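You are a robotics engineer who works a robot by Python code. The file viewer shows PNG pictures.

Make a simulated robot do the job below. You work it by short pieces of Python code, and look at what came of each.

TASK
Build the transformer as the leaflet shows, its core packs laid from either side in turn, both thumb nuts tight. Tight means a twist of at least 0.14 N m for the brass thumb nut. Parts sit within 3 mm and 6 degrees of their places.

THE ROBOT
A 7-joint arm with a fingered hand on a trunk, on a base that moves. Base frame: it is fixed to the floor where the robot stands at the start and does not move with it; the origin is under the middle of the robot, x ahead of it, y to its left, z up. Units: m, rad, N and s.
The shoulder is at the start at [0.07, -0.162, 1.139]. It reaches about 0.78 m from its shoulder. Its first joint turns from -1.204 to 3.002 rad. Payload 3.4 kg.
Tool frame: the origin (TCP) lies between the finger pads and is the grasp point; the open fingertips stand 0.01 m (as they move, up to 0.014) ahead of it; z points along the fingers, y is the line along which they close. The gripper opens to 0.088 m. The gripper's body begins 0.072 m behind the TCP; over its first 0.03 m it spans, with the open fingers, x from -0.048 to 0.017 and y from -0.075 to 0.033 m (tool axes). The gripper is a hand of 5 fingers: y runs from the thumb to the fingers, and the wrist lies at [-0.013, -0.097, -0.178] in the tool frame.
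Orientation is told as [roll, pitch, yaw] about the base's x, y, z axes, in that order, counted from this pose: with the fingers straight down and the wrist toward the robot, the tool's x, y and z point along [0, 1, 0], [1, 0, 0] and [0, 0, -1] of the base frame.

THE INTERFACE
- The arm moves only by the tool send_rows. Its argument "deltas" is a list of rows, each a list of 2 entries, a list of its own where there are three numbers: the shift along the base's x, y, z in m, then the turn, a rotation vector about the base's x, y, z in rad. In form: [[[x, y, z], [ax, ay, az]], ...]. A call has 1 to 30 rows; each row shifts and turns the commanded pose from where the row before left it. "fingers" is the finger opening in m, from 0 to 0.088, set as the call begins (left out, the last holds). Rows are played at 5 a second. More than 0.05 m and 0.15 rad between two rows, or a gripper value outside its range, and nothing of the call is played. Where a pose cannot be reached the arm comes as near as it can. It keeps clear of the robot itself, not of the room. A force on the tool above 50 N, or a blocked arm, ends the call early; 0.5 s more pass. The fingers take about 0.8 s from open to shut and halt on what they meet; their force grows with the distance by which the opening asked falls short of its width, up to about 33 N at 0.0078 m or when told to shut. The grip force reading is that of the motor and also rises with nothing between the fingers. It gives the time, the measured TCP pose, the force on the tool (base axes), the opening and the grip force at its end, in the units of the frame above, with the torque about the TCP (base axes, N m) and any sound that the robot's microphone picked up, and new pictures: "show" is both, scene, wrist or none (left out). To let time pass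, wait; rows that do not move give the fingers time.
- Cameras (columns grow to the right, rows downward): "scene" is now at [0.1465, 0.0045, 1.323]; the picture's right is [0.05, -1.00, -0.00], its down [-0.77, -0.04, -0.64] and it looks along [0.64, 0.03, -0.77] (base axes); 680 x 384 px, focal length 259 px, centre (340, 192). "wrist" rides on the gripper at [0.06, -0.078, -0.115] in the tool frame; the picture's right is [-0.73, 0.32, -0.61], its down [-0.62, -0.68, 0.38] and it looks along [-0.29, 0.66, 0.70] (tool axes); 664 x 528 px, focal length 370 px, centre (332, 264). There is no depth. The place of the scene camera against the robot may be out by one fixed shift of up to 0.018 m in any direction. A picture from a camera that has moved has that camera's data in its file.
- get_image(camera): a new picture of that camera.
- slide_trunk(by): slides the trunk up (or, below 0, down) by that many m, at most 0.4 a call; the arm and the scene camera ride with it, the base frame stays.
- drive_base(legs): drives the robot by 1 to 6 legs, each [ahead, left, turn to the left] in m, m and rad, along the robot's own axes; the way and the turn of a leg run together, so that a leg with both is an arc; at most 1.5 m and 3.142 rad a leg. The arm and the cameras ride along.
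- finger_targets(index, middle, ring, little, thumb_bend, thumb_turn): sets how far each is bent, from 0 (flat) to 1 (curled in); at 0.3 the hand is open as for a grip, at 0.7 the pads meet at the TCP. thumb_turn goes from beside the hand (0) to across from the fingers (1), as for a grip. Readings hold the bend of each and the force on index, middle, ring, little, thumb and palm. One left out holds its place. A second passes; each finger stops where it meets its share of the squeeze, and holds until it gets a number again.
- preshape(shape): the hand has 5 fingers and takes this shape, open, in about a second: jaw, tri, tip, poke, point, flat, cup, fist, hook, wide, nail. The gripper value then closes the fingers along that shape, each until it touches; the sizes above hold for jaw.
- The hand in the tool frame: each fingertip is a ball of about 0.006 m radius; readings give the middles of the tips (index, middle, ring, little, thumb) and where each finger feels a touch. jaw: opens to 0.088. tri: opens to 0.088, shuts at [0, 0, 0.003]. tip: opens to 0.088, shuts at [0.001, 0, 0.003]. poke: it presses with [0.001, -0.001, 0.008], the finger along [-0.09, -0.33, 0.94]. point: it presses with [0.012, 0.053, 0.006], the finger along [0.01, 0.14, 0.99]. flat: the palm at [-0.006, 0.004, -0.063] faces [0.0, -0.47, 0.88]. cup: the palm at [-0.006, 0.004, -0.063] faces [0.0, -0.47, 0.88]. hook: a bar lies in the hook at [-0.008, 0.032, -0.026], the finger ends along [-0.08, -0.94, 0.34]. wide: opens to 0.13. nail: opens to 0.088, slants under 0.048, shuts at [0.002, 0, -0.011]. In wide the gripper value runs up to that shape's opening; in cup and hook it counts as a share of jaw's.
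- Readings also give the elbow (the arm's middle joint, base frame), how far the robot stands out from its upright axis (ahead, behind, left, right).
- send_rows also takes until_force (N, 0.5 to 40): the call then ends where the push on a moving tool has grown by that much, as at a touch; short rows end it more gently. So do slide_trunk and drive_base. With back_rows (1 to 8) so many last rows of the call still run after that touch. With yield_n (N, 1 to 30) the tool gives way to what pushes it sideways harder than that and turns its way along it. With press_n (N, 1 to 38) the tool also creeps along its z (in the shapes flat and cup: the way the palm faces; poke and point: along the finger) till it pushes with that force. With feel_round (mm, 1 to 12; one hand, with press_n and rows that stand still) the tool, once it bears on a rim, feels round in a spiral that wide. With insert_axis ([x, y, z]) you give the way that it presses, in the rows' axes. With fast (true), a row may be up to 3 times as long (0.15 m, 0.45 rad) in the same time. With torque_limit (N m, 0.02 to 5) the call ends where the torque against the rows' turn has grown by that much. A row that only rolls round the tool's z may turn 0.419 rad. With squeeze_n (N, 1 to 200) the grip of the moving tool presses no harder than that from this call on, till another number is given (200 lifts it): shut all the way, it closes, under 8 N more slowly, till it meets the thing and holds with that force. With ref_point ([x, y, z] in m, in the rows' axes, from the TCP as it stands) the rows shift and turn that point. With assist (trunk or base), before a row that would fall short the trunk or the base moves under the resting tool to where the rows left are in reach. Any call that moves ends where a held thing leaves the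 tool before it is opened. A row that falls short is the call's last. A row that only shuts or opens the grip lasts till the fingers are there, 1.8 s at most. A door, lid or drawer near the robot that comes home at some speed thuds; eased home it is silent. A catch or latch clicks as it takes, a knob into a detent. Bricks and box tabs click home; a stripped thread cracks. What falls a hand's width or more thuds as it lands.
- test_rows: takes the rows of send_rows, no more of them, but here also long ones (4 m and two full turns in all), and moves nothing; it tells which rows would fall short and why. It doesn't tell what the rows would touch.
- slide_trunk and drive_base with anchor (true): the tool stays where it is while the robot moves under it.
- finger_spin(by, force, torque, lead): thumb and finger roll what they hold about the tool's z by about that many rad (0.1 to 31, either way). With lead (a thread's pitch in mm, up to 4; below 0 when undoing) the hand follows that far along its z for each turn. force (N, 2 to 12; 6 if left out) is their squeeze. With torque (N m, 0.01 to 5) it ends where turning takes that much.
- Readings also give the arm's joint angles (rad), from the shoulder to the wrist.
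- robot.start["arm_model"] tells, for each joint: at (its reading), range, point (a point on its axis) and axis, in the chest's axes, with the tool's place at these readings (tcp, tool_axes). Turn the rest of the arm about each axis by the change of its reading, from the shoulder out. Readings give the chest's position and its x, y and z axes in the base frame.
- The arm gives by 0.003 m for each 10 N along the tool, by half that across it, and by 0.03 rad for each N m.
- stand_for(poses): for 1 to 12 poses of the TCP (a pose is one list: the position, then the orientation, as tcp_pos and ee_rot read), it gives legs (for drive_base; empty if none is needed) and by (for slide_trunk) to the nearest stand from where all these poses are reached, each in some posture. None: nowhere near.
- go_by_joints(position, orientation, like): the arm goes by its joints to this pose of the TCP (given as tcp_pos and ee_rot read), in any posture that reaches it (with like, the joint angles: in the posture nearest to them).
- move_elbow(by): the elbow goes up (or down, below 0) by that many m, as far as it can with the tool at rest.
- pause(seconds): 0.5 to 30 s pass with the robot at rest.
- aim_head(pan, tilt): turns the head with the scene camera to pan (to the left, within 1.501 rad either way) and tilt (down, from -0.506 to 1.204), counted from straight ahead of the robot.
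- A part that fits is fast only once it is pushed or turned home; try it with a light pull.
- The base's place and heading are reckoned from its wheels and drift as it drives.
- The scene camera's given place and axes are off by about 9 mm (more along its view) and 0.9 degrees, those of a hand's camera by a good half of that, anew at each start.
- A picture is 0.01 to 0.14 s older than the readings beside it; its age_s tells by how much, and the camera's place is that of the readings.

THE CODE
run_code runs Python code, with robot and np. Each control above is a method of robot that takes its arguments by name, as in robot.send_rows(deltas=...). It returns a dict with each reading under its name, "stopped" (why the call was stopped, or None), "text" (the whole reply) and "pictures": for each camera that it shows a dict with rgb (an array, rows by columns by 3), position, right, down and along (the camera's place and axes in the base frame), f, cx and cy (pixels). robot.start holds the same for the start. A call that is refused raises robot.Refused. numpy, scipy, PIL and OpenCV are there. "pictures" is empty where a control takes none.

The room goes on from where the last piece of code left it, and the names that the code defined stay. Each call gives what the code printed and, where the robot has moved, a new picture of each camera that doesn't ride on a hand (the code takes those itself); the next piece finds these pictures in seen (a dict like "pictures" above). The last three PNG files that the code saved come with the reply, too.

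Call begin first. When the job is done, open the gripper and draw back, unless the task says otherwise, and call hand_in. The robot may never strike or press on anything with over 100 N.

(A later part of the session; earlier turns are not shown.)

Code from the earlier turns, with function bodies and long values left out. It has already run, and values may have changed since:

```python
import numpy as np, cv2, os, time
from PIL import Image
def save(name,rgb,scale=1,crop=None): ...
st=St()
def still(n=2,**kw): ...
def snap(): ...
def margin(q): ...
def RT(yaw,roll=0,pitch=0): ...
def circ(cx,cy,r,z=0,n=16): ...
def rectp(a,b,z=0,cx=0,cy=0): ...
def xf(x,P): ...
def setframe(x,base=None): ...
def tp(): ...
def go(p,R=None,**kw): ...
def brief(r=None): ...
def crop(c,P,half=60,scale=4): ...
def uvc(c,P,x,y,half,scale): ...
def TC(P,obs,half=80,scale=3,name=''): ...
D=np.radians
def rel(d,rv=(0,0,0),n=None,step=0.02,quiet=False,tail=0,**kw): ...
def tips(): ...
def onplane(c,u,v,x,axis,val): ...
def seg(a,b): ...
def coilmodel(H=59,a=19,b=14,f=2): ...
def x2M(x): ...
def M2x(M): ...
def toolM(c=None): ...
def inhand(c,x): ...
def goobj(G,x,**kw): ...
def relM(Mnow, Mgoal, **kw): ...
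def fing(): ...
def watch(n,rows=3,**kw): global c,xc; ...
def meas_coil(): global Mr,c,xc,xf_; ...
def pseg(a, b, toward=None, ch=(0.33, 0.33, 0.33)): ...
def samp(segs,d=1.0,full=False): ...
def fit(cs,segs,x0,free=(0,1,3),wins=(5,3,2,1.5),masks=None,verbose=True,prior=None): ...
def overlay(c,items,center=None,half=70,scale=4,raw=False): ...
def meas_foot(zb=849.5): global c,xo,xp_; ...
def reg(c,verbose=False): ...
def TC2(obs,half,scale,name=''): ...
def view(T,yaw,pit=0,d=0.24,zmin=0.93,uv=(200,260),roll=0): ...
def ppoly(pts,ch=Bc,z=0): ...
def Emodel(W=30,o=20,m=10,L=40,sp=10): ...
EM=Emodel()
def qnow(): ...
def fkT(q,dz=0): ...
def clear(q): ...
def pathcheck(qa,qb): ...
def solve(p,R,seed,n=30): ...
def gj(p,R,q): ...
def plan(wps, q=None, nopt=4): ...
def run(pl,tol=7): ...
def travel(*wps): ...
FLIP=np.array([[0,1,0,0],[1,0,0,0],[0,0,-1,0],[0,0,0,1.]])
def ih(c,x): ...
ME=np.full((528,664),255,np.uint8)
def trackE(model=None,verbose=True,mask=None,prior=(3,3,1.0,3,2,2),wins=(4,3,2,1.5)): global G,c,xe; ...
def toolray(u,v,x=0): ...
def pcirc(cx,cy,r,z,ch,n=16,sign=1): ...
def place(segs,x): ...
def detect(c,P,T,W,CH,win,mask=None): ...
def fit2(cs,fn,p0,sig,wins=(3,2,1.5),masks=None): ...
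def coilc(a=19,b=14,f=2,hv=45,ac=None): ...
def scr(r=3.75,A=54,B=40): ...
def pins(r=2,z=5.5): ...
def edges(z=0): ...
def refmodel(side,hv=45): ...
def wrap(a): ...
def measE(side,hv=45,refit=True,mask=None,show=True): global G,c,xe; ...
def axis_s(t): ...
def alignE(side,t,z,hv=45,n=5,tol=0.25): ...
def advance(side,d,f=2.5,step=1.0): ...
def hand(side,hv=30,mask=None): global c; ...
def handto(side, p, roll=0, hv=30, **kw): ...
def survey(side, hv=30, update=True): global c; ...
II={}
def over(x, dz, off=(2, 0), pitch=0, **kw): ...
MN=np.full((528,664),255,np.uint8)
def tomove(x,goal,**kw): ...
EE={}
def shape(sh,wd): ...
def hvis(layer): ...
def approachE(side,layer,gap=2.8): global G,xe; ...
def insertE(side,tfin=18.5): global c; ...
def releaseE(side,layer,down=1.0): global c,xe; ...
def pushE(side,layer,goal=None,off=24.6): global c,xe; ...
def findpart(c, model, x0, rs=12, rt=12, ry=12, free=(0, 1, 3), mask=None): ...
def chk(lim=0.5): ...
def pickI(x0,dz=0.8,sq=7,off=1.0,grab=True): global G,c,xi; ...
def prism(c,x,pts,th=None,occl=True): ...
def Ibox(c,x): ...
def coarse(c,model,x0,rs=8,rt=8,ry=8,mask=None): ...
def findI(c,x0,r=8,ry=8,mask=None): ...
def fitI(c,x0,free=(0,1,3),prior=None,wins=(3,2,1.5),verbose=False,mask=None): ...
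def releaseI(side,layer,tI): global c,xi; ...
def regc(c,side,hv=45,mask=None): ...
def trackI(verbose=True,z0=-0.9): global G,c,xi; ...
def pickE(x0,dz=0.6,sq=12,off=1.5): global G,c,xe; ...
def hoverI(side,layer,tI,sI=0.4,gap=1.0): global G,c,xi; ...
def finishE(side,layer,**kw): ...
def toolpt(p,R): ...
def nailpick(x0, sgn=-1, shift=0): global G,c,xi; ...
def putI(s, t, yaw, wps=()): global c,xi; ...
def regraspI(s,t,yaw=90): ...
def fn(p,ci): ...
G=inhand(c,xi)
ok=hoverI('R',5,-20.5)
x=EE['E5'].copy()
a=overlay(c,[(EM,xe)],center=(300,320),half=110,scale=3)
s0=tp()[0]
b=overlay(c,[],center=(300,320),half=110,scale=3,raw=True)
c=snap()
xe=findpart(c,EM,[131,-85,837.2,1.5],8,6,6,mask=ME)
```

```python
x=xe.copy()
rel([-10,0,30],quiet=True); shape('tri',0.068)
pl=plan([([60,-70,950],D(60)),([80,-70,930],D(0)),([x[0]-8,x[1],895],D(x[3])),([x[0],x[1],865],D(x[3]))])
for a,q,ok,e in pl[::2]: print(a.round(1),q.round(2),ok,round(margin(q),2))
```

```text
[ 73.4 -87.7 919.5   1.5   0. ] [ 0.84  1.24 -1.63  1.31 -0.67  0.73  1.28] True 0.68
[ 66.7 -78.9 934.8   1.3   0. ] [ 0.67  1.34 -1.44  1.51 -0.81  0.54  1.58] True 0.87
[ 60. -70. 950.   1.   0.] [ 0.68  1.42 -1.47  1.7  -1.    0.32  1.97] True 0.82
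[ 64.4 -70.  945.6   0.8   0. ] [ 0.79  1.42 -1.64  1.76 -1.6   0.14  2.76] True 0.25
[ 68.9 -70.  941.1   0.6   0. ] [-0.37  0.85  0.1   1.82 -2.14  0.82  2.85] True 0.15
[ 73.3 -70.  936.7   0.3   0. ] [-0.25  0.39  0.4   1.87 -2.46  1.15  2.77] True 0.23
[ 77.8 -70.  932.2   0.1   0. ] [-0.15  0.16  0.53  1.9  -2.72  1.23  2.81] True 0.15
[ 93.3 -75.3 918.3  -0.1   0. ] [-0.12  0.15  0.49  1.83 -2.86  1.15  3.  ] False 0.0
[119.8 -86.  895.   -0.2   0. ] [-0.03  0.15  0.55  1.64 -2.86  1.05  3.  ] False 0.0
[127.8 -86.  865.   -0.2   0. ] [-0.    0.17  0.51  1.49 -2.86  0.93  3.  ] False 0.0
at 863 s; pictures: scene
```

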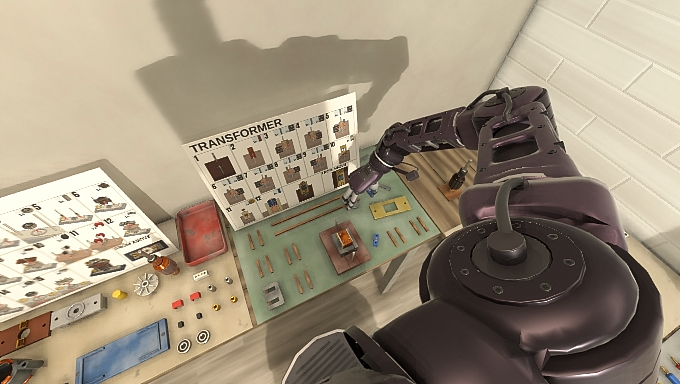

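```python
def unflip(p=(50,-60,965),yaw=0.95):
    travel((list(p),yaw))
    q=qnow().copy()
    if q[5]<0: return
    q[4]+=np.pi if q[4]<0 else -np.pi; q[5]*=-1; q[6]+=-np.pi if q[6]>0 else np.pi
    q,ok=solve(p,RT(yaw),q,30); pc=pathcheck(qnow(),q); print(q,ok,pc)
    assert ok and q[5]<0 and pc[0]>50 and pc[1]>930
    gj(p,RT(yaw),q); brief(); print(qnow())
unflip()
pl=plan([([80,-70,930],D(0)),([x[0]-8,x[1],895],D(x[3])),([x[0],x[1],865],D(x[3]))])
print([round(margin(o[1]),2) for o in pl],pl[-1][1]); assert pl[-1][1][5]<0
run(pl)
pickE(x,off=1.0)
```

```text
p [ 49.5 -59.6 964.6] e [-0.3  0.2 54.3] F [-0.9  0.7  0.2] M [-0.01 -0.01 -0.01] w 0.0678 g 0.2 ff [0.0, 0.0, 0.0, 0.0, 0.0, 0.0] 
[ 0.808  1.47  -1.623  1.84  -1.414  0.218  2.478]
[ 0.424   1.465  -1.2119  1.8358  1.7168 -0.2571 -0.6806] True [ 80. 950.]
p [ 50.  -58.4 964.5] e [-0.2  0.3 54.2] F [ 0.2 -0.1 -0.4] M [ 0.03 -0.01 -0.02] w 0.0678 g 0.0 ff [0.0, 0.0, 0.1, 0.1, 0.0, 0.0] 
[ 0.429  1.464 -1.206  1.841  1.672 -0.269 -0.632]
[np.float64(0.66), np.float64(0.64), np.float64(0.63), np.float64(0.62), np.float64(0.61), np.float64(0.6), np.float64(0.6), np.float64(0.61), np.float64(0.66), np.float64(0.65), np.float64(0.65), np.float64(0.68), np.float64(0.71)] [ 0.5387  1.0884 -1.3866  1.5183  0.1231 -0.7019  1.7329]
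p [127.1 -86.  865.3] e [  0.2  -0.1 -11.7] F [ 0.2 -0.9 -0.9] M [0.01 0.01 0.01] w 0.0678 g 0.1 ff [0.0, 0.0, 0.0, 0.0, 0.1, 0.1] 
[ 0.501  1.087 -1.33   1.525  0.126 -0.707  1.703]
score 11.7 fit [127.29 -87.05 837.2  -11.54   0.     0.  ] med 0.12 inl 0.84
p [126.8 -87.4 838. ] e [  0.2   0.1 -11.7] F [ 0.6 -0.1  0. ] M [-0.01 -0.03  0.01] w 0.0678 g 0.0 ff [0.0, 0.1, 0.0, 0.1, 0.1, 0.0] 
[-0.29  0.6  -0.72  0.23 -0.24 -0.07] 0.83
[-1.5  -0.58 -0.13 -0.29 -0.2  -0.07] 0.81
[-1.14 -0.17 -0.47  0.15  0.2  -0.18] 0.82
p [130.4 -86.8 839.1] e [ -0.2  -0.1 -11.4] F [ 3.5 -0.1  1.7] M [-0.03 -0.09  0.05] w 0.0536 g 11.9 ff [8.6, 6.8, 0.0, 0.1, 10.5, 0.1] 
tips [[6.1, 33.7, 2.8], [-7.0, 34.4, 2.9], [-0.3, -33.1, 2.8]] touch [[6.4, 30.9, 3.5], [-10.1, 33.0, 6.6], None, None, [0.1, -29.3, 2.2]] bend [0.44, 0.45, 1.0, 1.0, 0.47, 0.99]
884.4 abs [128.6 -86.9 846.3 -11.1   2.3   0.4] in hand [-0.12  0.14 -0.57  0.54  2.52  0.31] 0.79
885.3 abs [128.5 -85.3 862.8 -11.1   2.1   0.5] in hand [-0.1   0.12 -0.67  0.54  2.3   0.44] 0.75
at 885 s; pictures: scene, o.png
```

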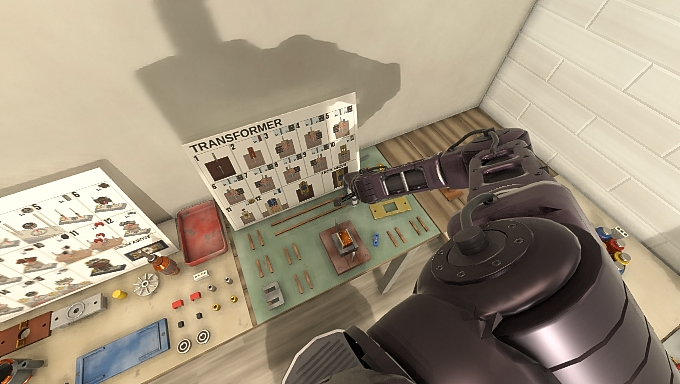

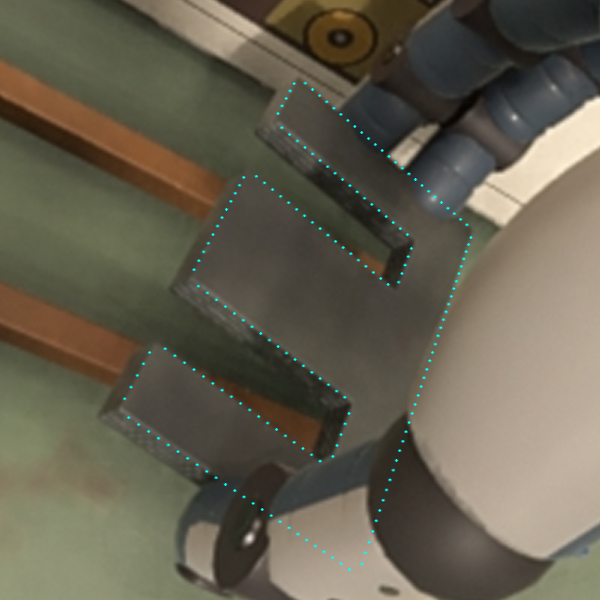

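```python
brief(); fing(); still(5); fing(); trackE(prior=(2,2,0.4,2,1.5,1))
save('o.png',overlay(c,[],center=(330,290),half=60,scale=6,raw=True))
```

```text
p [129.3 -85.2 862.9] e [ -0.3   0.2 -11.7] F [-0.  -0.2 -0.6] M [ 0.    0.02 -0.02] w 0.0531 g 12.0 ff [7.2, 4.4, 0.1, 0.0, 11.6, 0.1] 
tips [[6.1, 33.7, 2.8], [-8.0, 32.2, 3.3], [1.0, -34.0, 2.9]] touch [[6.7, 29.7, 2.6], [-7.9, 29.2, 2.9], None, None, [1.5, -30.4, 2.8]] bend [0.45, 0.46, 1.0, 1.0, 0.46, 0.99]
tips [[6.1, 33.7, 2.8], [-7.4, 32.3, 3.1], [1.0, -34.0, 2.9]] touch [[7.1, 30.4, 3.2], [-6.9, 29.6, 3.3], None, None, [0.7, -30.3, 3.9]] bend [0.45, 0.46, 1.0, 1.0, 0.46, 0.99]
886.4 abs [128.7 -85.2 862.7 -10.6   2.1   0.5] in hand [-0.05  0.34 -0.76  1.01  2.32  0.38] 0.75
at 886 s; pictures: scene, o.png
```

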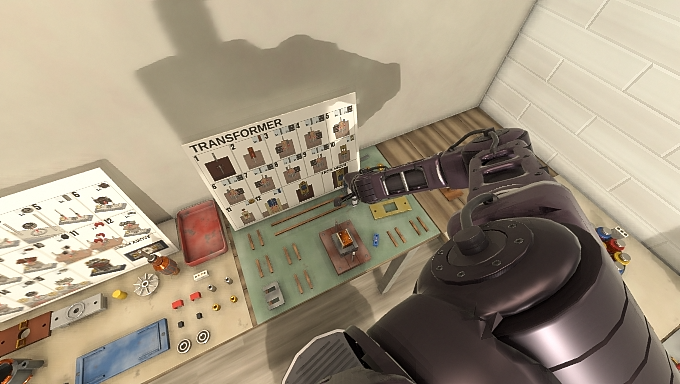

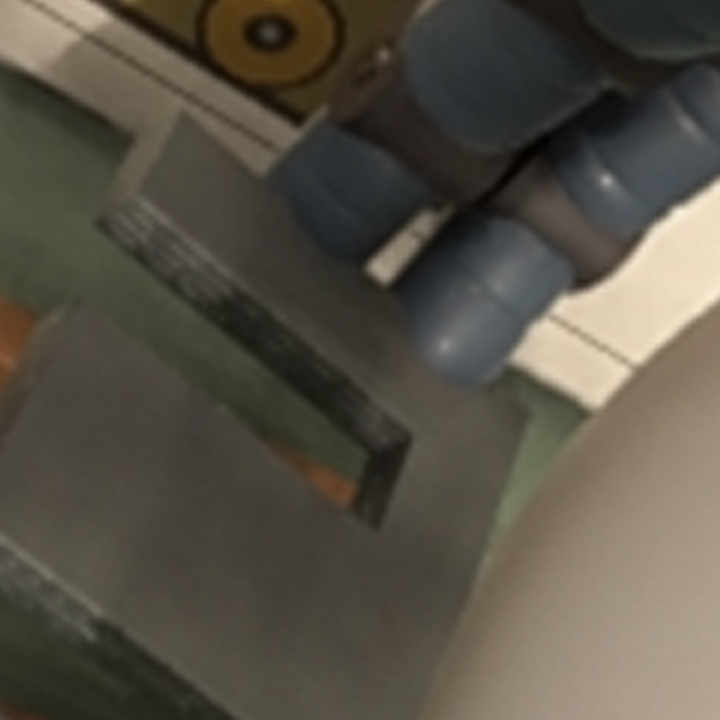

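```python
rel([-10,0,25],quiet=True)
travel(([60,-85,905],0),([2,-70,905],0),([1,-55,900],0))
ok=approachE('R',6,gap=2.5); print(ok); save('b.png',np.array(Image.open('o.png')),0.7)
```

```text
p [ -0.8 -55.3 900.8] e [-0.1  0.2  0. ] F [ 0.3  0.6 -1.3] M [ 0.02  0.01 -0.01] w 0.053 g 12.3 ff [7.8, 4.0, 0.0, 0.0, 11.7, 0.0] 
[-0.168  1.227 -0.831  2.03  -0.157 -0.848  1.656]
891.2 abs [ -0.6 -54.4 899.3  -0.3   2.7   0.5] in hand [-0.26  0.57 -0.86 -0.36  2.65  0.33] 0.58
pic [-0.59 -0.    0.26  0.11] coil [ 0.65 -0.64  0.15] 0.14
p [  0.5 -42.9 888.1] e [-2.7 -0.4  0.8] F [-0.9  0.4 -1.1] M [ 0.05 -0.02  0.  ] w 0.0524 g 12.4 ff [7.6, 4.5, 0.1, 0.0, 12.1, 0.0] 
reg [-0.53  0.32  0.31  0.06] [0.13 1.05] pred [  0.54 -42.18 887.42   0.39   0.02  -0.06] E [  0.59 -43.07 887.38   1.78   0.18  -0.05] 0.67
  tip err -0.79 yaw err 1.63
reg [ 0.22  0.16 -0.19 -0.06] [0.17 1.06] pred [  1.68 -39.22 887.01  -1.13   0.02  -0.09] E [  1.63 -39.46 887.11   0.23   0.23   0.06] 0.65
  tip err 0.85 yaw err 0.07
reg [-0.26  0.06 -0.27  0.1 ] [0.15 1.07] pred [  0.6  -38.57 886.94  -1.13   0.01  -0.01] E [  0.56 -39.32 886.89  -0.24   0.36  -0.17] 0.62
  tip err -0.04 yaw err -0.39
True
at 894 s; pictures: scene, o.png, b.png
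```

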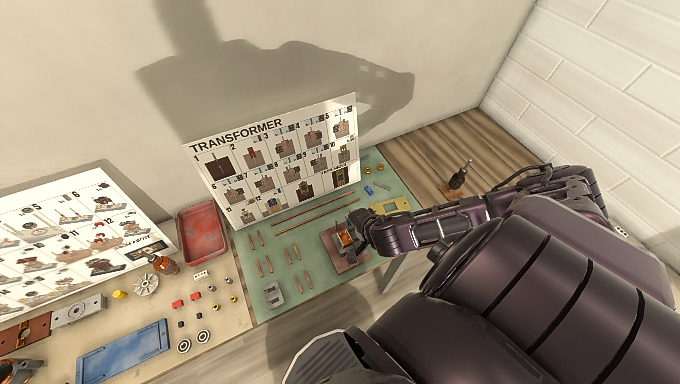

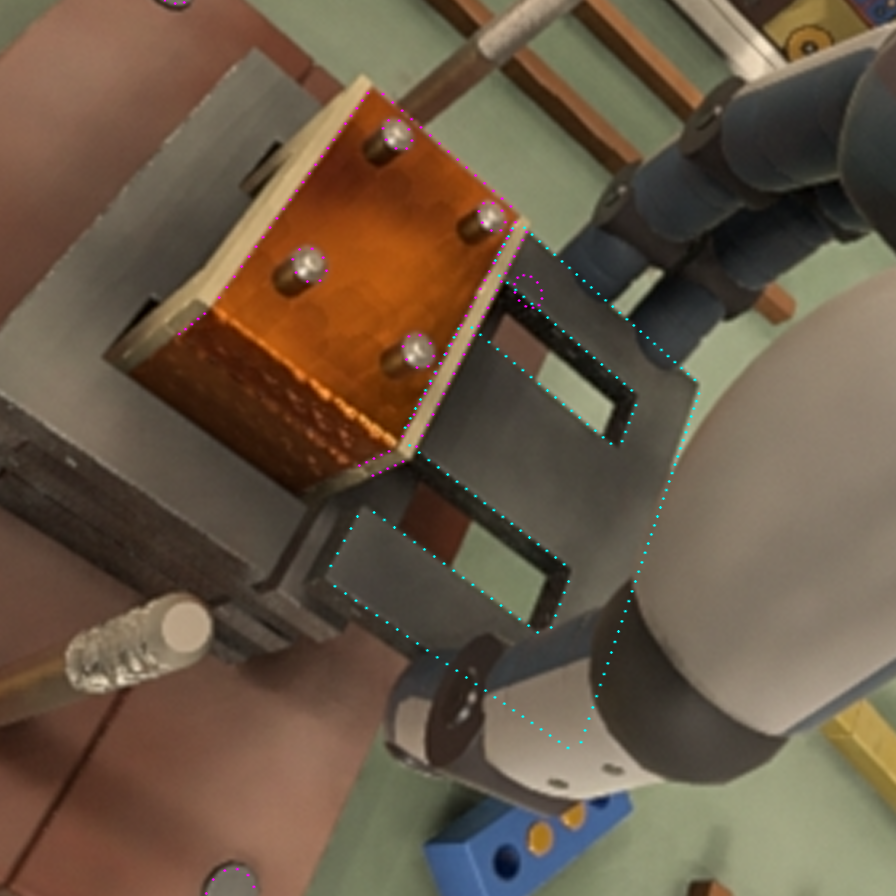

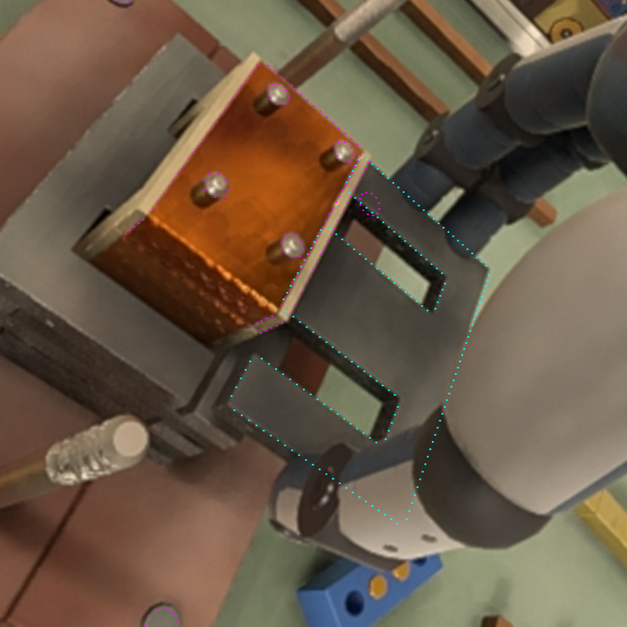

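```python
finishE('R',6)
```

```text
p [  1.6 -29.9 886.3] e [-2.6 -0.3 -0.7] F [ 0.6 -0.3  0. ] M [-0.03  0.02  0.03] w 0.0522 g 12.3 ff [7.6, 4.1, 0.0, 0.0, 11.7, 0.0] 
p [  0.2 -19.2 886.9] e [-2.6 -0.3 -0.7] F [ 0.6  0.9 -0.7] M [-0.02  0.03  0.01] w 0.0531 g 12.3 ff [7.0, 4.6, 0.0, 0.1, 11.2, 0.1] 
True
p [  0.  -19.3 886.4] e [-2.6 -0.3 -0.7] F [-0.1  0.4  1.2] M [ 0.02 -0.01  0.01] w 0.0678 g 0.0 ff [0.0, 0.1, 0.0, 0.0, 0.0, 0.1] 
p [  0.9 -55.  899.4] e [-2.6 -0.3 -0.7] F [-0.2 -0.3 -0.3] M [0.04 0.   0.  ] w 0.0678 g 0.1 ff [0.1, 0.0, 0.1, 0.0, 0.1, 0.0] 
pic [0.38 0.26 0.9  0.02] coil [ 0.49 -0.64  0.15] 0.16
fit [ -0.1  -18.22 884.5   -0.34   0.     0.  ] med 0.13 inl 0.64
hand [  0.41 -47.23 885.77  -0.2    0.02  -0.2 ]
p [  0.6 -34.4 884.9] e [-0.  -0.2 -0.2] F [-0.6 -0.5 -0.4] M [-0.01 -0.03 -0.03] w 0.0255 g 0.1 ff [0.2, 0.0, 0.0, 0.0, 0.1, 0.0] 
hand [ -0.1  -33.77 885.01  -0.24   0.01  -0.22]
p [  0.2 -31.1 885.2] e [ 0.1 -0.2 -0.2] F [-0.5  0.4 -0.2] M [0.01 0.02 0.01] w 0.0255 g 0.1 ff [0.1, 0.0, 0.0, 0.0, 0.1, 0.0] 
hand [  0.09 -31.2  884.63  -0.21   0.06  -0.17]
pic [ 0.47 -0.16  0.46  0.03] coil [ 0.48 -0.62  0.13] 0.13
fit [  0.15  -7.12 884.5   -1.35   0.     0.  ] med 0.12 inl 0.72
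at 915 s; pictures: scene, a.png, o.png
```

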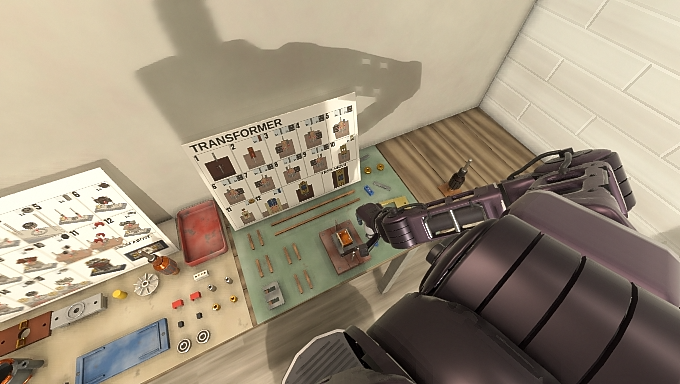

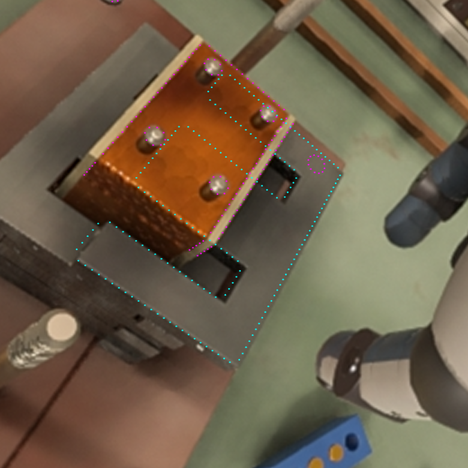

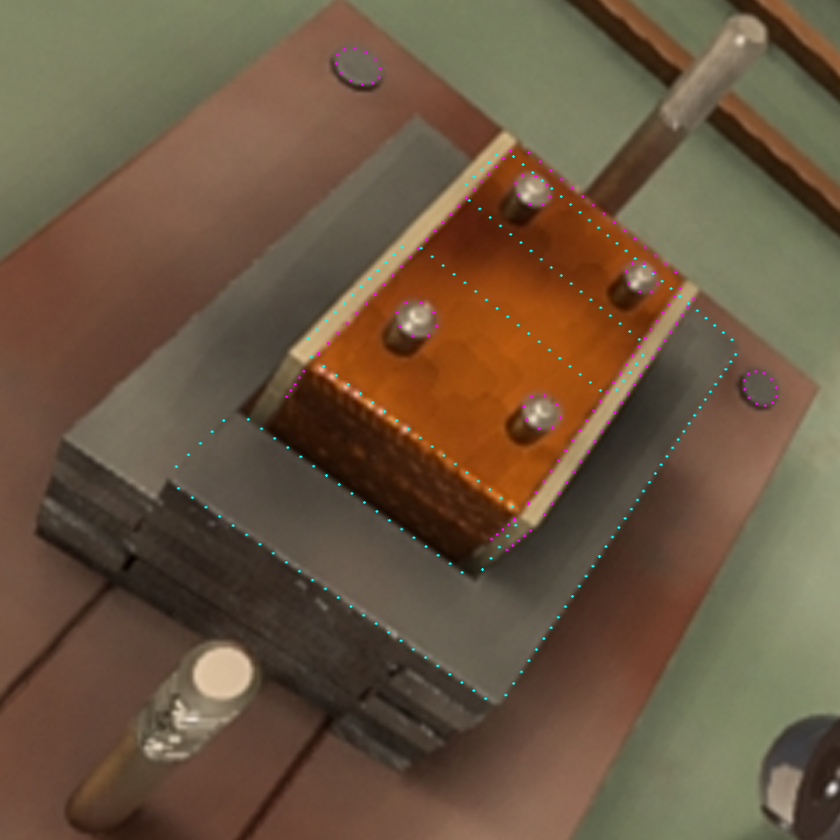

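```python
import inspect, types
names=[k for k,v in globals().items() if isinstance(v,types.FunctionType)]
brief(); print(qnow())
x=II['I6']; print(x, II['I7'])
for yw in (-52.2,):
    pl=plan([([0,-80,945],0),([90,-190,930],D(yw)*0.7),([x[0],x[1],900],D(yw)),([x[0],x[1],850],D(yw)),([x[0],x[1],818],D(yw))])
    for a,q,ok,e in pl:
        if e or not ok: print(a.round(1),q.round(2),ok,np.round(clear(q)))
print(robot.start['arm_model'])
```

```text
p [  0.1 -57.5 899.6] e [-0.  -0.2 -0.2] F [ 0.2 -0.3  0.1] M [-0.01 -0.02 -0.02] w 0.0255 g 0.0 ff [0.1, 0.1, 0.1, 0.0, 0.1, 0.1] 
[-0.204  1.222 -0.794  2.025 -0.169 -0.841  1.655]
[ 135.86   -207.0492  830.185    37.8208    0.        0.    ] [ 264.2718 -202.2445  830.3343  -82.383     0.        0.    ]
[  0. -80. 945.   0.   0.] [-0.05  1.45 -0.99  2.15 -0.15 -0.83  1.82] True [147. 931.]
[  90.  -190.   930.    -0.6    0. ] [ 0.62  1.38 -1.48  1.73  0.29 -0.87  2.01] True [ 97. 916.]
[ 135.9 -207.   900.    -0.9    0. ] [ 0.85  1.18 -1.69  1.4   0.51 -0.9   2.09] True [ 80. 886.]
[ 135.9 -207.   850.    -0.9    0. ] [ 0.69  1.04 -1.58  1.18  0.45 -0.81  2.09] True [ 71. 836.]
[ 135.9 -207.   818.    -0.9    0. ] [ 0.58  0.94 -1.46  0.99  0.42 -0.74  2.04] True [ 65. 804.]
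{'at': [2.73982, -0.18291, -1.59383, 1.66976, -1.06552, 1.41005, -1.3364], 'range': [[-1.15192, 2.96706], [-0.40143, 2.56563], [-2.56563, 2.56563], [0.03491, 2.51327], [-2.86234, 2.86234], [-1.41372, 1.41372], [-3.00197, 3.00197]], 'point': [[0.0699, -0.0949, 0.0], [0.0699, -0.1614, 0.0], [0.1056, -0.1446, 0.0839], [0.1873, -0.0772, 0.2746], [0.1907, 0.011, 0.2777], [0.1752, 0.1815, 0.2306], [0.2083, 0.1815, 0.1867]], 'axis': [[0.0, -1.0, 0.0002], [0.9204, -0.0001, -0.3909], [0.3844, 0.182, 0.905], [-0.9218, 0.0227, 0.387], [-0.0876, 0.9602, -0.2651], [-0.7766, -0.2325, -0.5856], [0.6018, 0.0012, -0.7986]], 'slides': [False, False, False, False, False, False, False], 'tcp': [0.272, 0.1943, 0.0528], 'tool_axes': [[-0.0009, 1.0, 0.0008], [1.0, 0.0009, 0.0], [0.0, 0.0008, -1.0]]}
at 915 s; pictures: none, as the robot has not moved
```

```python
x=II['I6']; yw=-52.2
travel(([0,-80,945],0),([90,-190,930],D(yw)*0.7))
shape('nail',0.017)
travel(([x[0],x[1],900],D(yw)))
still(); c=snap(); save('a.png',c['rgb'],1.5); print(c['i'])
travel(([x[0],x[1],850],D(yw)))
still(); c=snap(); xi=findI(c,x,r=6,ry=5,mask=MN); save('o.png',overlay(c,[(Ibox(c,xi),xi)],half=130,scale=3))
```

```text
p [  89.4 -190.3  930.3] e [  0.3  -0.2 -36.7] F [-0.5  0.1 -0.9] M [-0.   -0.01 -0.04] w 0.0255 g 0.0 ff [0.0, 0.0, 0.0, 0.0, 0.1, 0.0] 
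[ 0.59   1.384 -1.45   1.74   0.283 -0.876  2.018]
p [ 135.8 -206.   899.1] e [  0.3   0.2 -52.1] F [ 0.4  0.1 -0.2] M [0.03 0.01 0.01] w 0.0169 g 0.0 ff [0.1, 0.0, 0.0, 0.1, 0.0, 0.0] 
[ 0.738  1.183 -1.541  1.407  0.482 -0.92   2.049]
279
p [ 135.4 -205.3  849.3] e [  0.3   0.1 -51.9] F [-0.5 -0.4  0. ] M [ 0.03 -0.01 -0.01] w 0.0169 g 0.0 ff [0.1, 0.0, 0.1, 0.1, 0.0, 0.0] 
[ 0.66   1.047 -1.536  1.187  0.436 -0.81   2.086]
score 12.1 fit [ 136.21 -206.18  830.19   37.85    0.      0.  ] med 0.07 inl 0.61
at 926 s; pictures: scene, a.png, o.png
```

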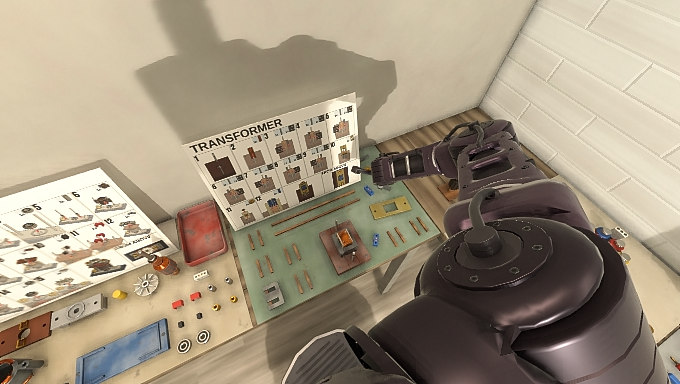

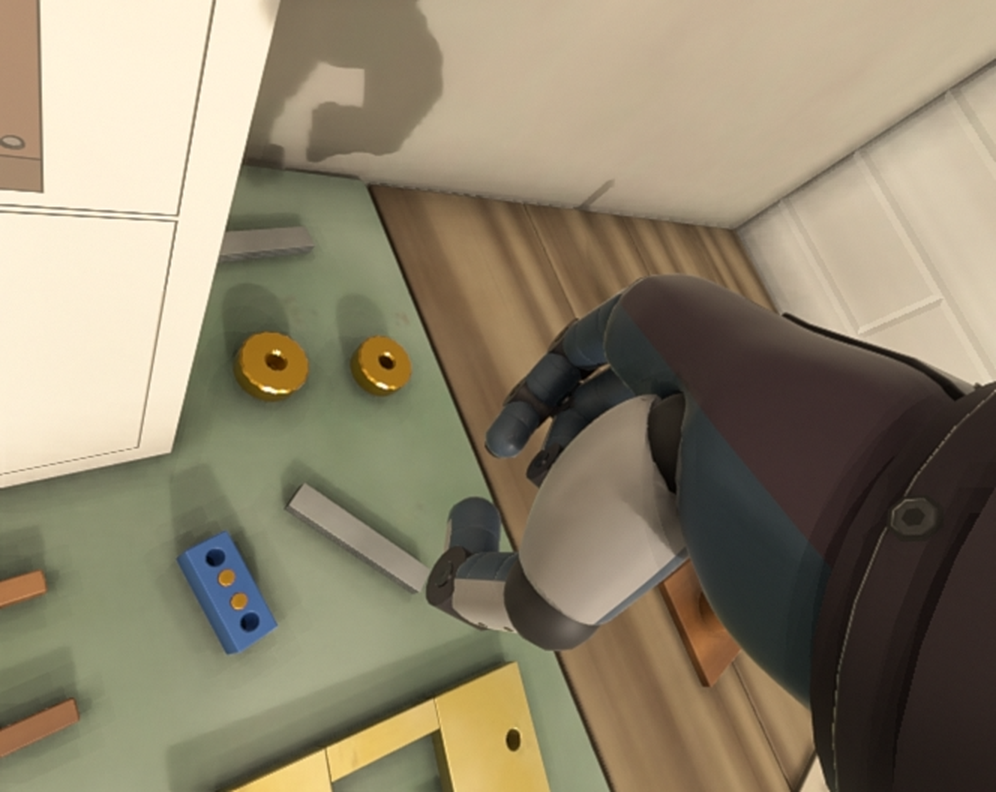

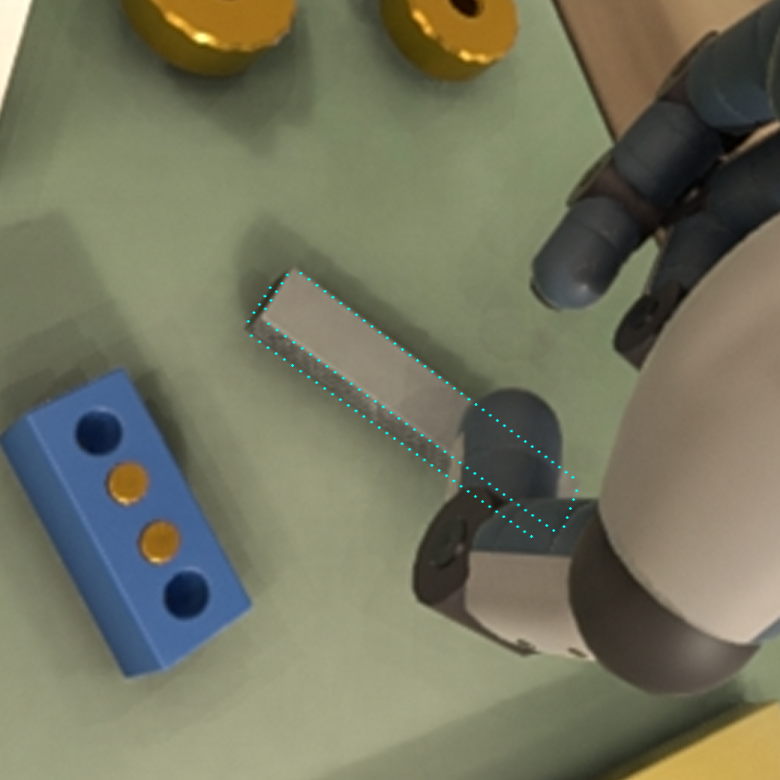

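```python
nailpick(xi,-1,0)
```

```text
score 12.1 fit [ 139.54 -203.6   830.19   37.82    0.      0.  ] med 0.1 inl 0.61
p [ 138.2 -205.7  831. ] e [ -0.2  -0.1 -52.5] F [-0.4 -0.1  0.3] M [-0.01  0.02 -0.01] w 0.0169 g 0.0 ff [0.0, 0.0, 0.0, 0.1, 0.1, 0.0] 
p [ 139.5 -205.1  819.4] e [ -0.2  -0.2 -52.5] F [-0.4  0.4  1.4] M [-0.02  0.    0.02] w 0.0169 g 0.0 ff [1.3, 0.0, 0.1, 0.0, 0.0, 0.0] stopped in row 15: the force on the tool changed by as much as was asked; the commanded pose now lies on the row's line, as far along as the tool got
[[ 149.4 -214.2  830. ]
 [ 130.8 -190.3  830.7]]
p [ 139.  -205.6  818.1] e [ -0.1  -0.2 -52.5] F [ 0.7 -0.   2.4] M [-0.03 -0.04  0.01] w 0.0062 g 5.2 ff [6.1, 0.0, 0.1, 0.1, 4.3, 0.1] 
p [ 137.  -205.1  838.6] e [ -0.2  -0.2 -52.5] F [-0.  -0.3 -0.3] M [-0.02 -0.01 -0.02] w 0.006 g 4.2 ff [3.6, 0.0, 0.0, 0.1, 3.5, 0.0] 
tips [[3.5, 6.4, -9.4], [-7.1, -1.4, -47.7], [1.9, -11.5, -12.3]] touch [[2.4, 2.3, -8.8], None, None, None, [2.3, -6.4, -9.5]] bend [0.75, 1.0, 1.0, 1.0, 0.5, 1.0]
fit [ 135.37 -204.12  848.76 -147.08    1.37   -8.95] med 0.11 inl 0.6
[ -2.24  -1.12  10.74 -94.59   1.09  -8.76]
at 935 s; pictures: scene, o.png
```

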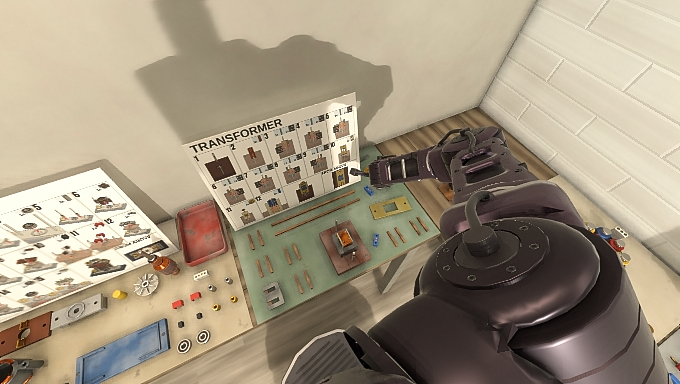

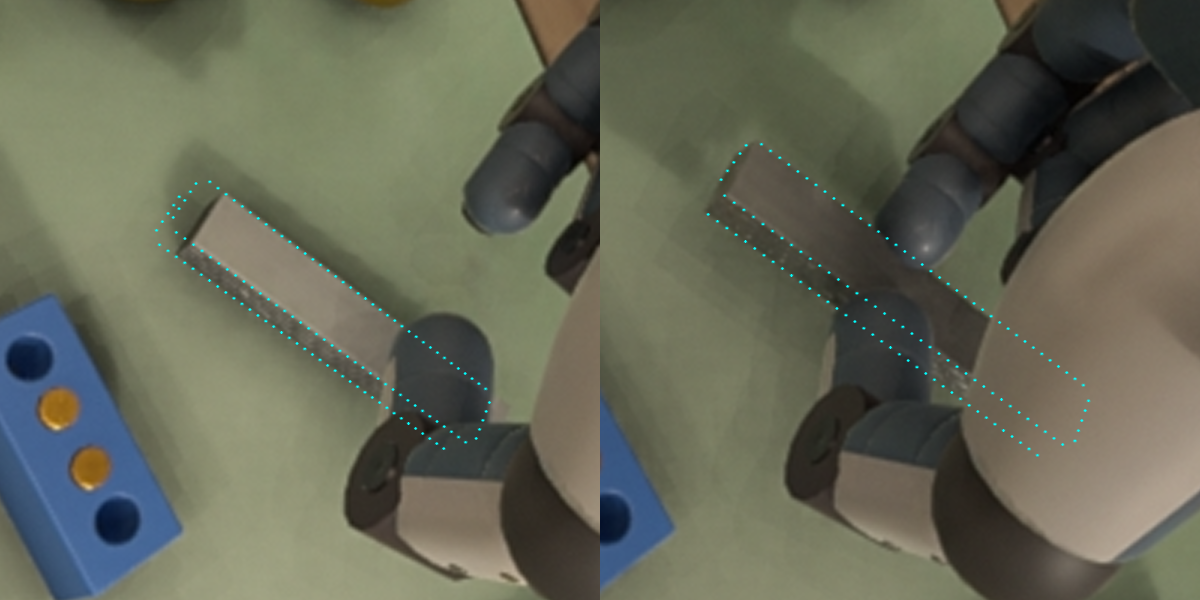

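```python
rel([0,0,-9],n=3,quiet=True)
r=rel([0,0,-10],n=10,until_force=2.0)
still(4,fingers=0.017); brief()
rel([0,0,10],n=3,quiet=True); rel([0,0,22],tail=2)
c=snap(); xi=fitI(c,[136.2,-206.2,830.2,36],wins=(6,4,3,2,1.5),mask=MN,verbose=True); save('o.png',overlay(c,[(Ibox(c,xi),xi)],half=130,scale=3))
```

```text
p [ 137.8 -204.3  820.1] e [ -0.2  -0.2 -52.5] F [ 0.2 -0.2  0.4] M [-0.    0.04  0.  ] w 0.0063 g 5.5 ff [4.1, 0.0, 0.0, 0.0, 4.1, 0.0] 
p [ 137.9 -204.   820.3] e [ -0.2  -0.2 -52.5] F [-1.3 -0.4  0.7] M [ 0.01 -0.   -0.03] w 0.0174 g 0.0 ff [0.5, 0.0, 0.0, 0.0, 0.0, 0.1] 
p [ 137.9 -205.2  851. ] e [ -0.2  -0.2 -52.5] F [ 0.1  0.2 -0.3] M [ 0.01 -0.    0.02] w 0.0173 g 0.1 ff [0.0, 0.0, 0.0, 0.1, 0.1, 0.0] 
fit [ 135.94 -207.83  830.2    38.28    0.      0.  ] med 0.08 inl 0.28
at 942 s; pictures: scene, o.png
```

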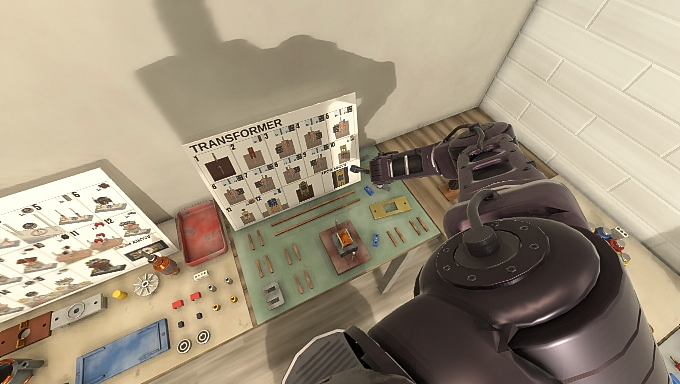

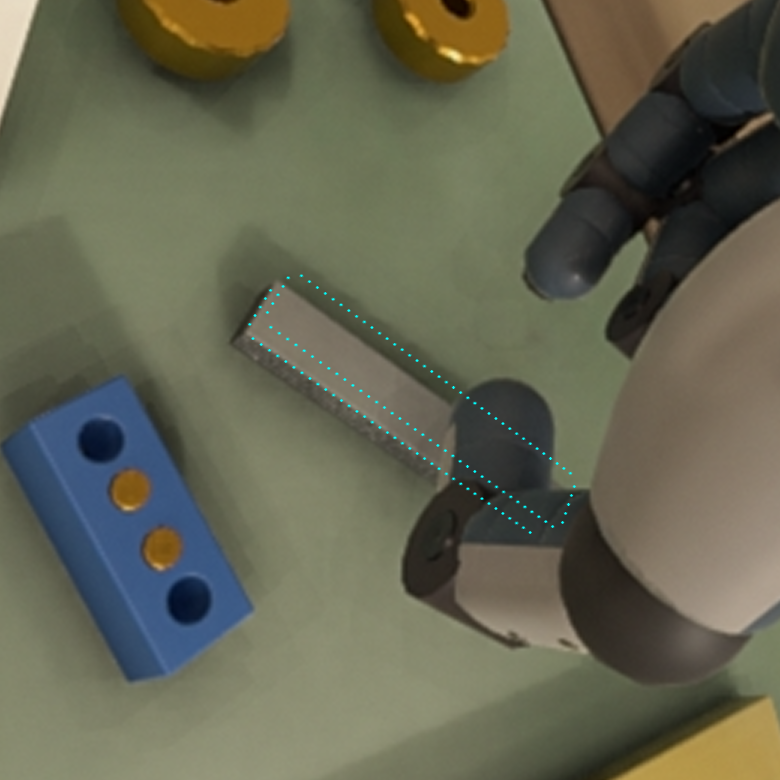

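```python
xi=fitI(c,[134.5,-204.0,830.2,37],wins=(4,3,2,1.5),mask=MN,verbose=True); save('o.png',overlay(c,[(Ibox(c,xi),xi)],half=130,scale=3))
```

```text
fit [ 135.04 -204.61  830.2    38.33    0.      0.  ] med 0.07 inl 0.6
at 942 s; pictures: o.png
```

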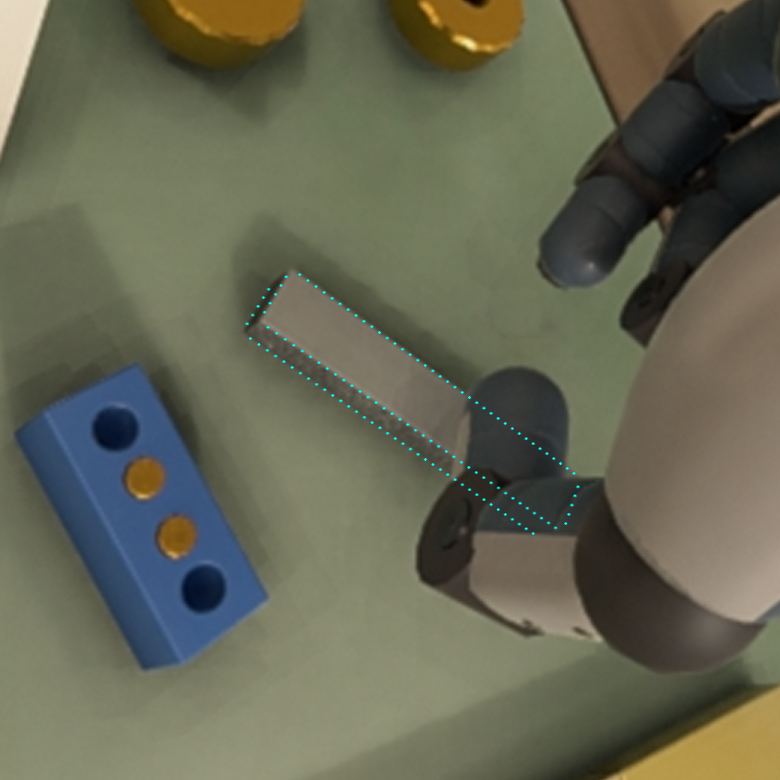

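```python
def nailpick2(sgn=-1,shift=0,sq=5):
    global c,xi,G
    a=overlay(c,[(Ibox(c,xi),xi)],half=100,scale=3)
    goal=x2M([xi[0],xi[1],831,xi[3]+sgn*90])@x2M([0,-1.8+shift,0,0])@FLIP
    r=relM(toolM(c),goal,until_force=3,step=0.004,tail=1)
    if r['stopped']: raise RuntimeError('touched')
    rel([0,0,-15],n=15,until_force=3); print(tips()[[0,4]].round(1))
    if tp()[2]>823: raise RuntimeError('stopped high')
    still(5,fingers=0.0,squeeze_n=sq,press_n=3); brief(); z=tp()[2]
    rel([0,0,8],n=2,tail=1,quiet=True); rel([0,0,12],n=2,tail=2); fing()
    c=snap(); G=FLIP@x2M([-2,1-shift,10.8,-90,0,0])
    xi=fitI(c,M2x(toolM(c)@G),range(6),(3,3,0.7,3,6,3),wins=(7,5,3,2,1.5),mask=MN,verbose=True); G=inhand(c,xi); print(ih(c,xi))
    save('o.png',np.hstack([a,overlay(c,[(Ibox(c,xi),xi)],half=100,scale=3)]))
    if not 0.003<st.r['grip_width']<0.012: raise RuntimeError('no grip')
nailpick2()
```

```text
p [ 133.8 -205.7  829.1] e [ -0.3  -0.1 -51.9] F [-0.1  0.5  0.4] M [0.   0.02 0.01] w 0.0173 g 0.0 ff [0.1, 0.0, 0.1, 0.0, 0.0, 0.1] 
p [ 135.5 -205.9  820.6] e [ -0.3  -0.2 -52.1] F [-0.2 -0.1  1.1] M [-0.05  0.01  0.01] w 0.0174 g 0.1 ff [1.3, 0.0, 0.0, 0.0, 0.0, 0.0] stopped in row 15: the force on the tool changed by as much as was asked; the commanded pose now lies on the row's line, as far along as the tool got
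[[ 146.3 -216.3  831.5]
 [ 127.9 -192.5  832.2]]
p [ 133.5 -205.7  819.1] e [ -0.3  -0.2 -52.1] F [ 1.  -1.2  4. ] M [ 0.01 -0.04  0.01] w 0.0063 g 4.6 ff [7.5, 0.1, 0.0, 0.1, 4.5, 0.0] 
p [ 134.6 -205.5  836.3] e [ -0.2  -0.1 -52. ] F [-0.8 -0.3 -1. ] M [-0.02 -0.01  0.01] w 0.0048 g 5.1 ff [4.1, 0.1, 0.0, 0.1, 4.1, 0.0] 
tips [[3.4, 7.1, -9.8], [-7.3, -2.7, -48.2], [1.7, -11.4, -13.3]] touch [[2.4, 3.4, -8.3], None, None, None, [2.2, -7.0, -9.2]] bend [0.74, 1.0, 1.0, 1.0, 0.5, 1.0]
fit [ 135.58 -202.61  847.8  -142.48    1.85   -2.19] med 0.11 inl 0.67
[ -1.96   2.35  10.5  -90.49   1.74  -2.03]
at 952 s; pictures: scene, o.png
```

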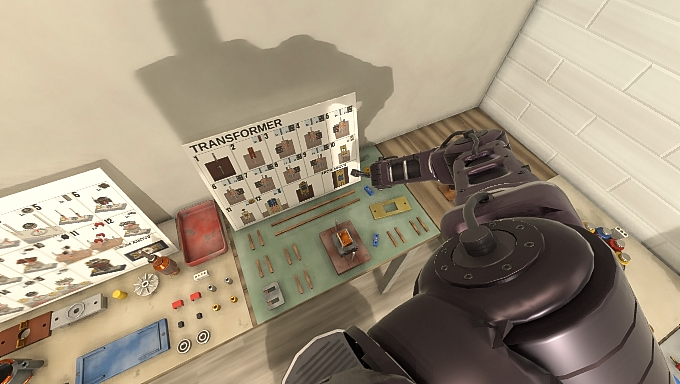

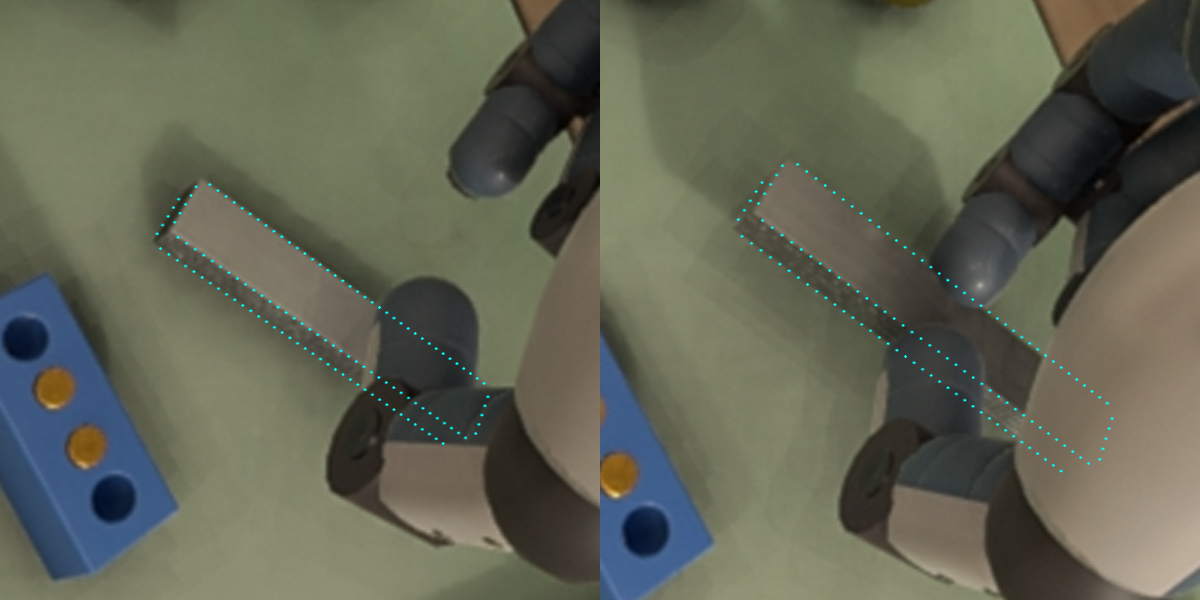

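```python
pl=plan([([120,-195,930],D(-45)),([60,-90,950],-0.2),([40,100,950],0),([49,139,875],0),([49,139,825],0),([49,139,885],0),([49,139,885],D(90)),([49,139,838],D(90))])
for a,q,ok,e in pl:
    if e or not ok: print(a.round(1),q.round(2),ok,np.round(clear(q)))
```

```text
[ 120.  -195.   930.    -0.8    0. ] [ 0.83  1.3  -1.64  1.61  0.43 -0.93  2.03] True [ 82. 916.]
[ 60.  -90.  950.   -0.2   0. ] [ 0.53  1.39 -1.41  2.03  0.1  -0.91  1.82] True [ 91. 936.]
[ 40. 100. 950.   0.   0.] [ 1.14  0.87 -2.09  2.15  0.14 -1.33  2.04] True [109. 936.]
[ 49. 139. 875.   0.   0.] [ 0.8   0.7  -1.81  1.82  0.05 -1.25  1.93] True [ 81. 861.]
[ 49. 139. 825.   0.   0.] [ 0.43  0.63 -1.37  1.61 -0.12 -1.11  1.67] True [ 69. 811.]
[ 49. 139. 885.   0.   0.] [ 0.04  0.49 -0.7   1.86 -0.17 -1.23  1.1 ] True [ 84. 871.]
[ 49.  139.  885.    1.6   0. ] [ 0.76  0.86 -1.51  1.55  1.59 -0.52 -0.93] True [104. 871.]
[ 49.  139.  838.    1.6   0. ] [ 0.67  0.76 -1.47  1.35  1.72 -0.5  -1.15] True [ 92. 824.]
at 952 s; pictures: none, as the robot has not moved
```

```python
putI(49,139,0,wps=(([120,-195,930],D(-45)),([60,-90,950],-0.2),([40,100,950],0)))
shape('tip',0.07)
travel(([49,139,885],D(90)),([49,140,860],D(90)))
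still(); c=snap(); xi=findI(c,[49,139,837.3,90]); save('o.png',overlay(c,[(Ibox(c,xi),xi)],half=100,scale=3))
```

```text
p [ 50.7 137.1 839.7] e [ 0.1 -0.2  0.6] F [-0.7  0.7 -0.3] M [-0.   -0.02  0.  ] w 0.0039 g 4.8 ff [4.4, 0.0, 0.0, 0.0, 4.3, 0.1] 
[ 0.342  0.642 -1.22   1.682 -0.126 -1.127  1.548]
p [ 50.6 137.7 833.2] e [ 0.1 -0.2  0.6] F [-0.2 -0.8  0.2] M [-0.01 -0.03  0.  ] w 0.0 g 5.7 ff [0.0, 0.0, 0.0, 0.1, 0.1, 0.1] stopped in row 9: the held thing left the tool; the commanded pose is now the measured one
Traceback (most recent call last):
  File "code134", line 2, in <module>
    putI(49,139,0,wps=(([120,-195,930],D(-45)),([60,-90,950],-0.2),([40,100,950],0)))
    ~~~~^^^^^^^^^^^^^^^^^^^^^^^^^^^^^^^^^^^^^^^^^^^^^^^^^^^^^^^^^^^^^^^^^^^^^^^^^^^^^
  File "code106", line 24, in putI
    if not r['stopped'] or tp()[2]>831: raise RuntimeError('unexpected height')
                                        ^^^^^^^^^^^^^^^^^^^^^^^^^^^^^^^^^^^^^^^
RuntimeError: unexpected height
at 963 s; pictures: scene, a.png
```

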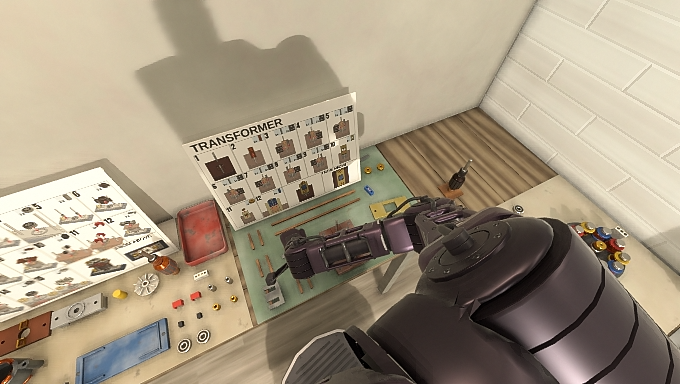

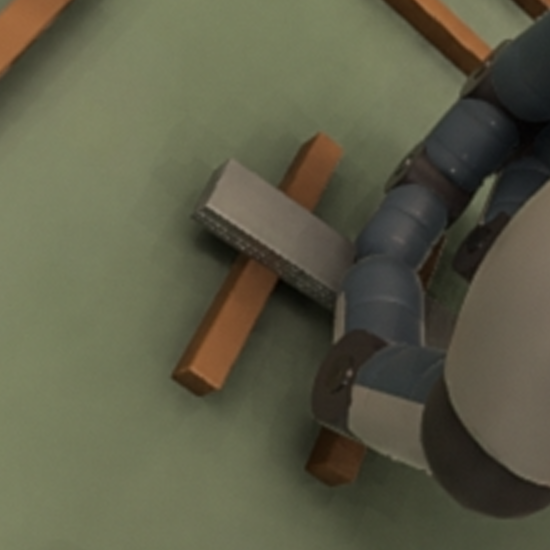

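```python
rel([0,0,12],n=3,quiet=True); rel([0,0,35],quiet=True)
shape('tip',0.07)
travel(([49,139,885],D(90)),([49,140,860],D(90)))
still(); c=snap(); xi=findI(c,[49,139,837.3,90]); save('o.png',overlay(c,[(Ibox(c,xi),xi)],half=100,scale=3))
```

```text
p [ 49.3 140.5 859.9] e [ 0.   0.2 90. ] F [-0.5 -0.6  0. ] M [-0.02 -0.03 -0.01] w 0.0719 g 0.1 ff [0.0, 0.0, 0.1, 0.0, 0.0, 0.1] 
[ 0.702  0.803 -1.471  1.454  1.628 -0.518 -1.023]
score 13.9 fit [ 50.71 138.75 837.3   94.21   0.     0.  ] med 0.09 inl 0.84
at 973 s; pictures: scene, o.png
```

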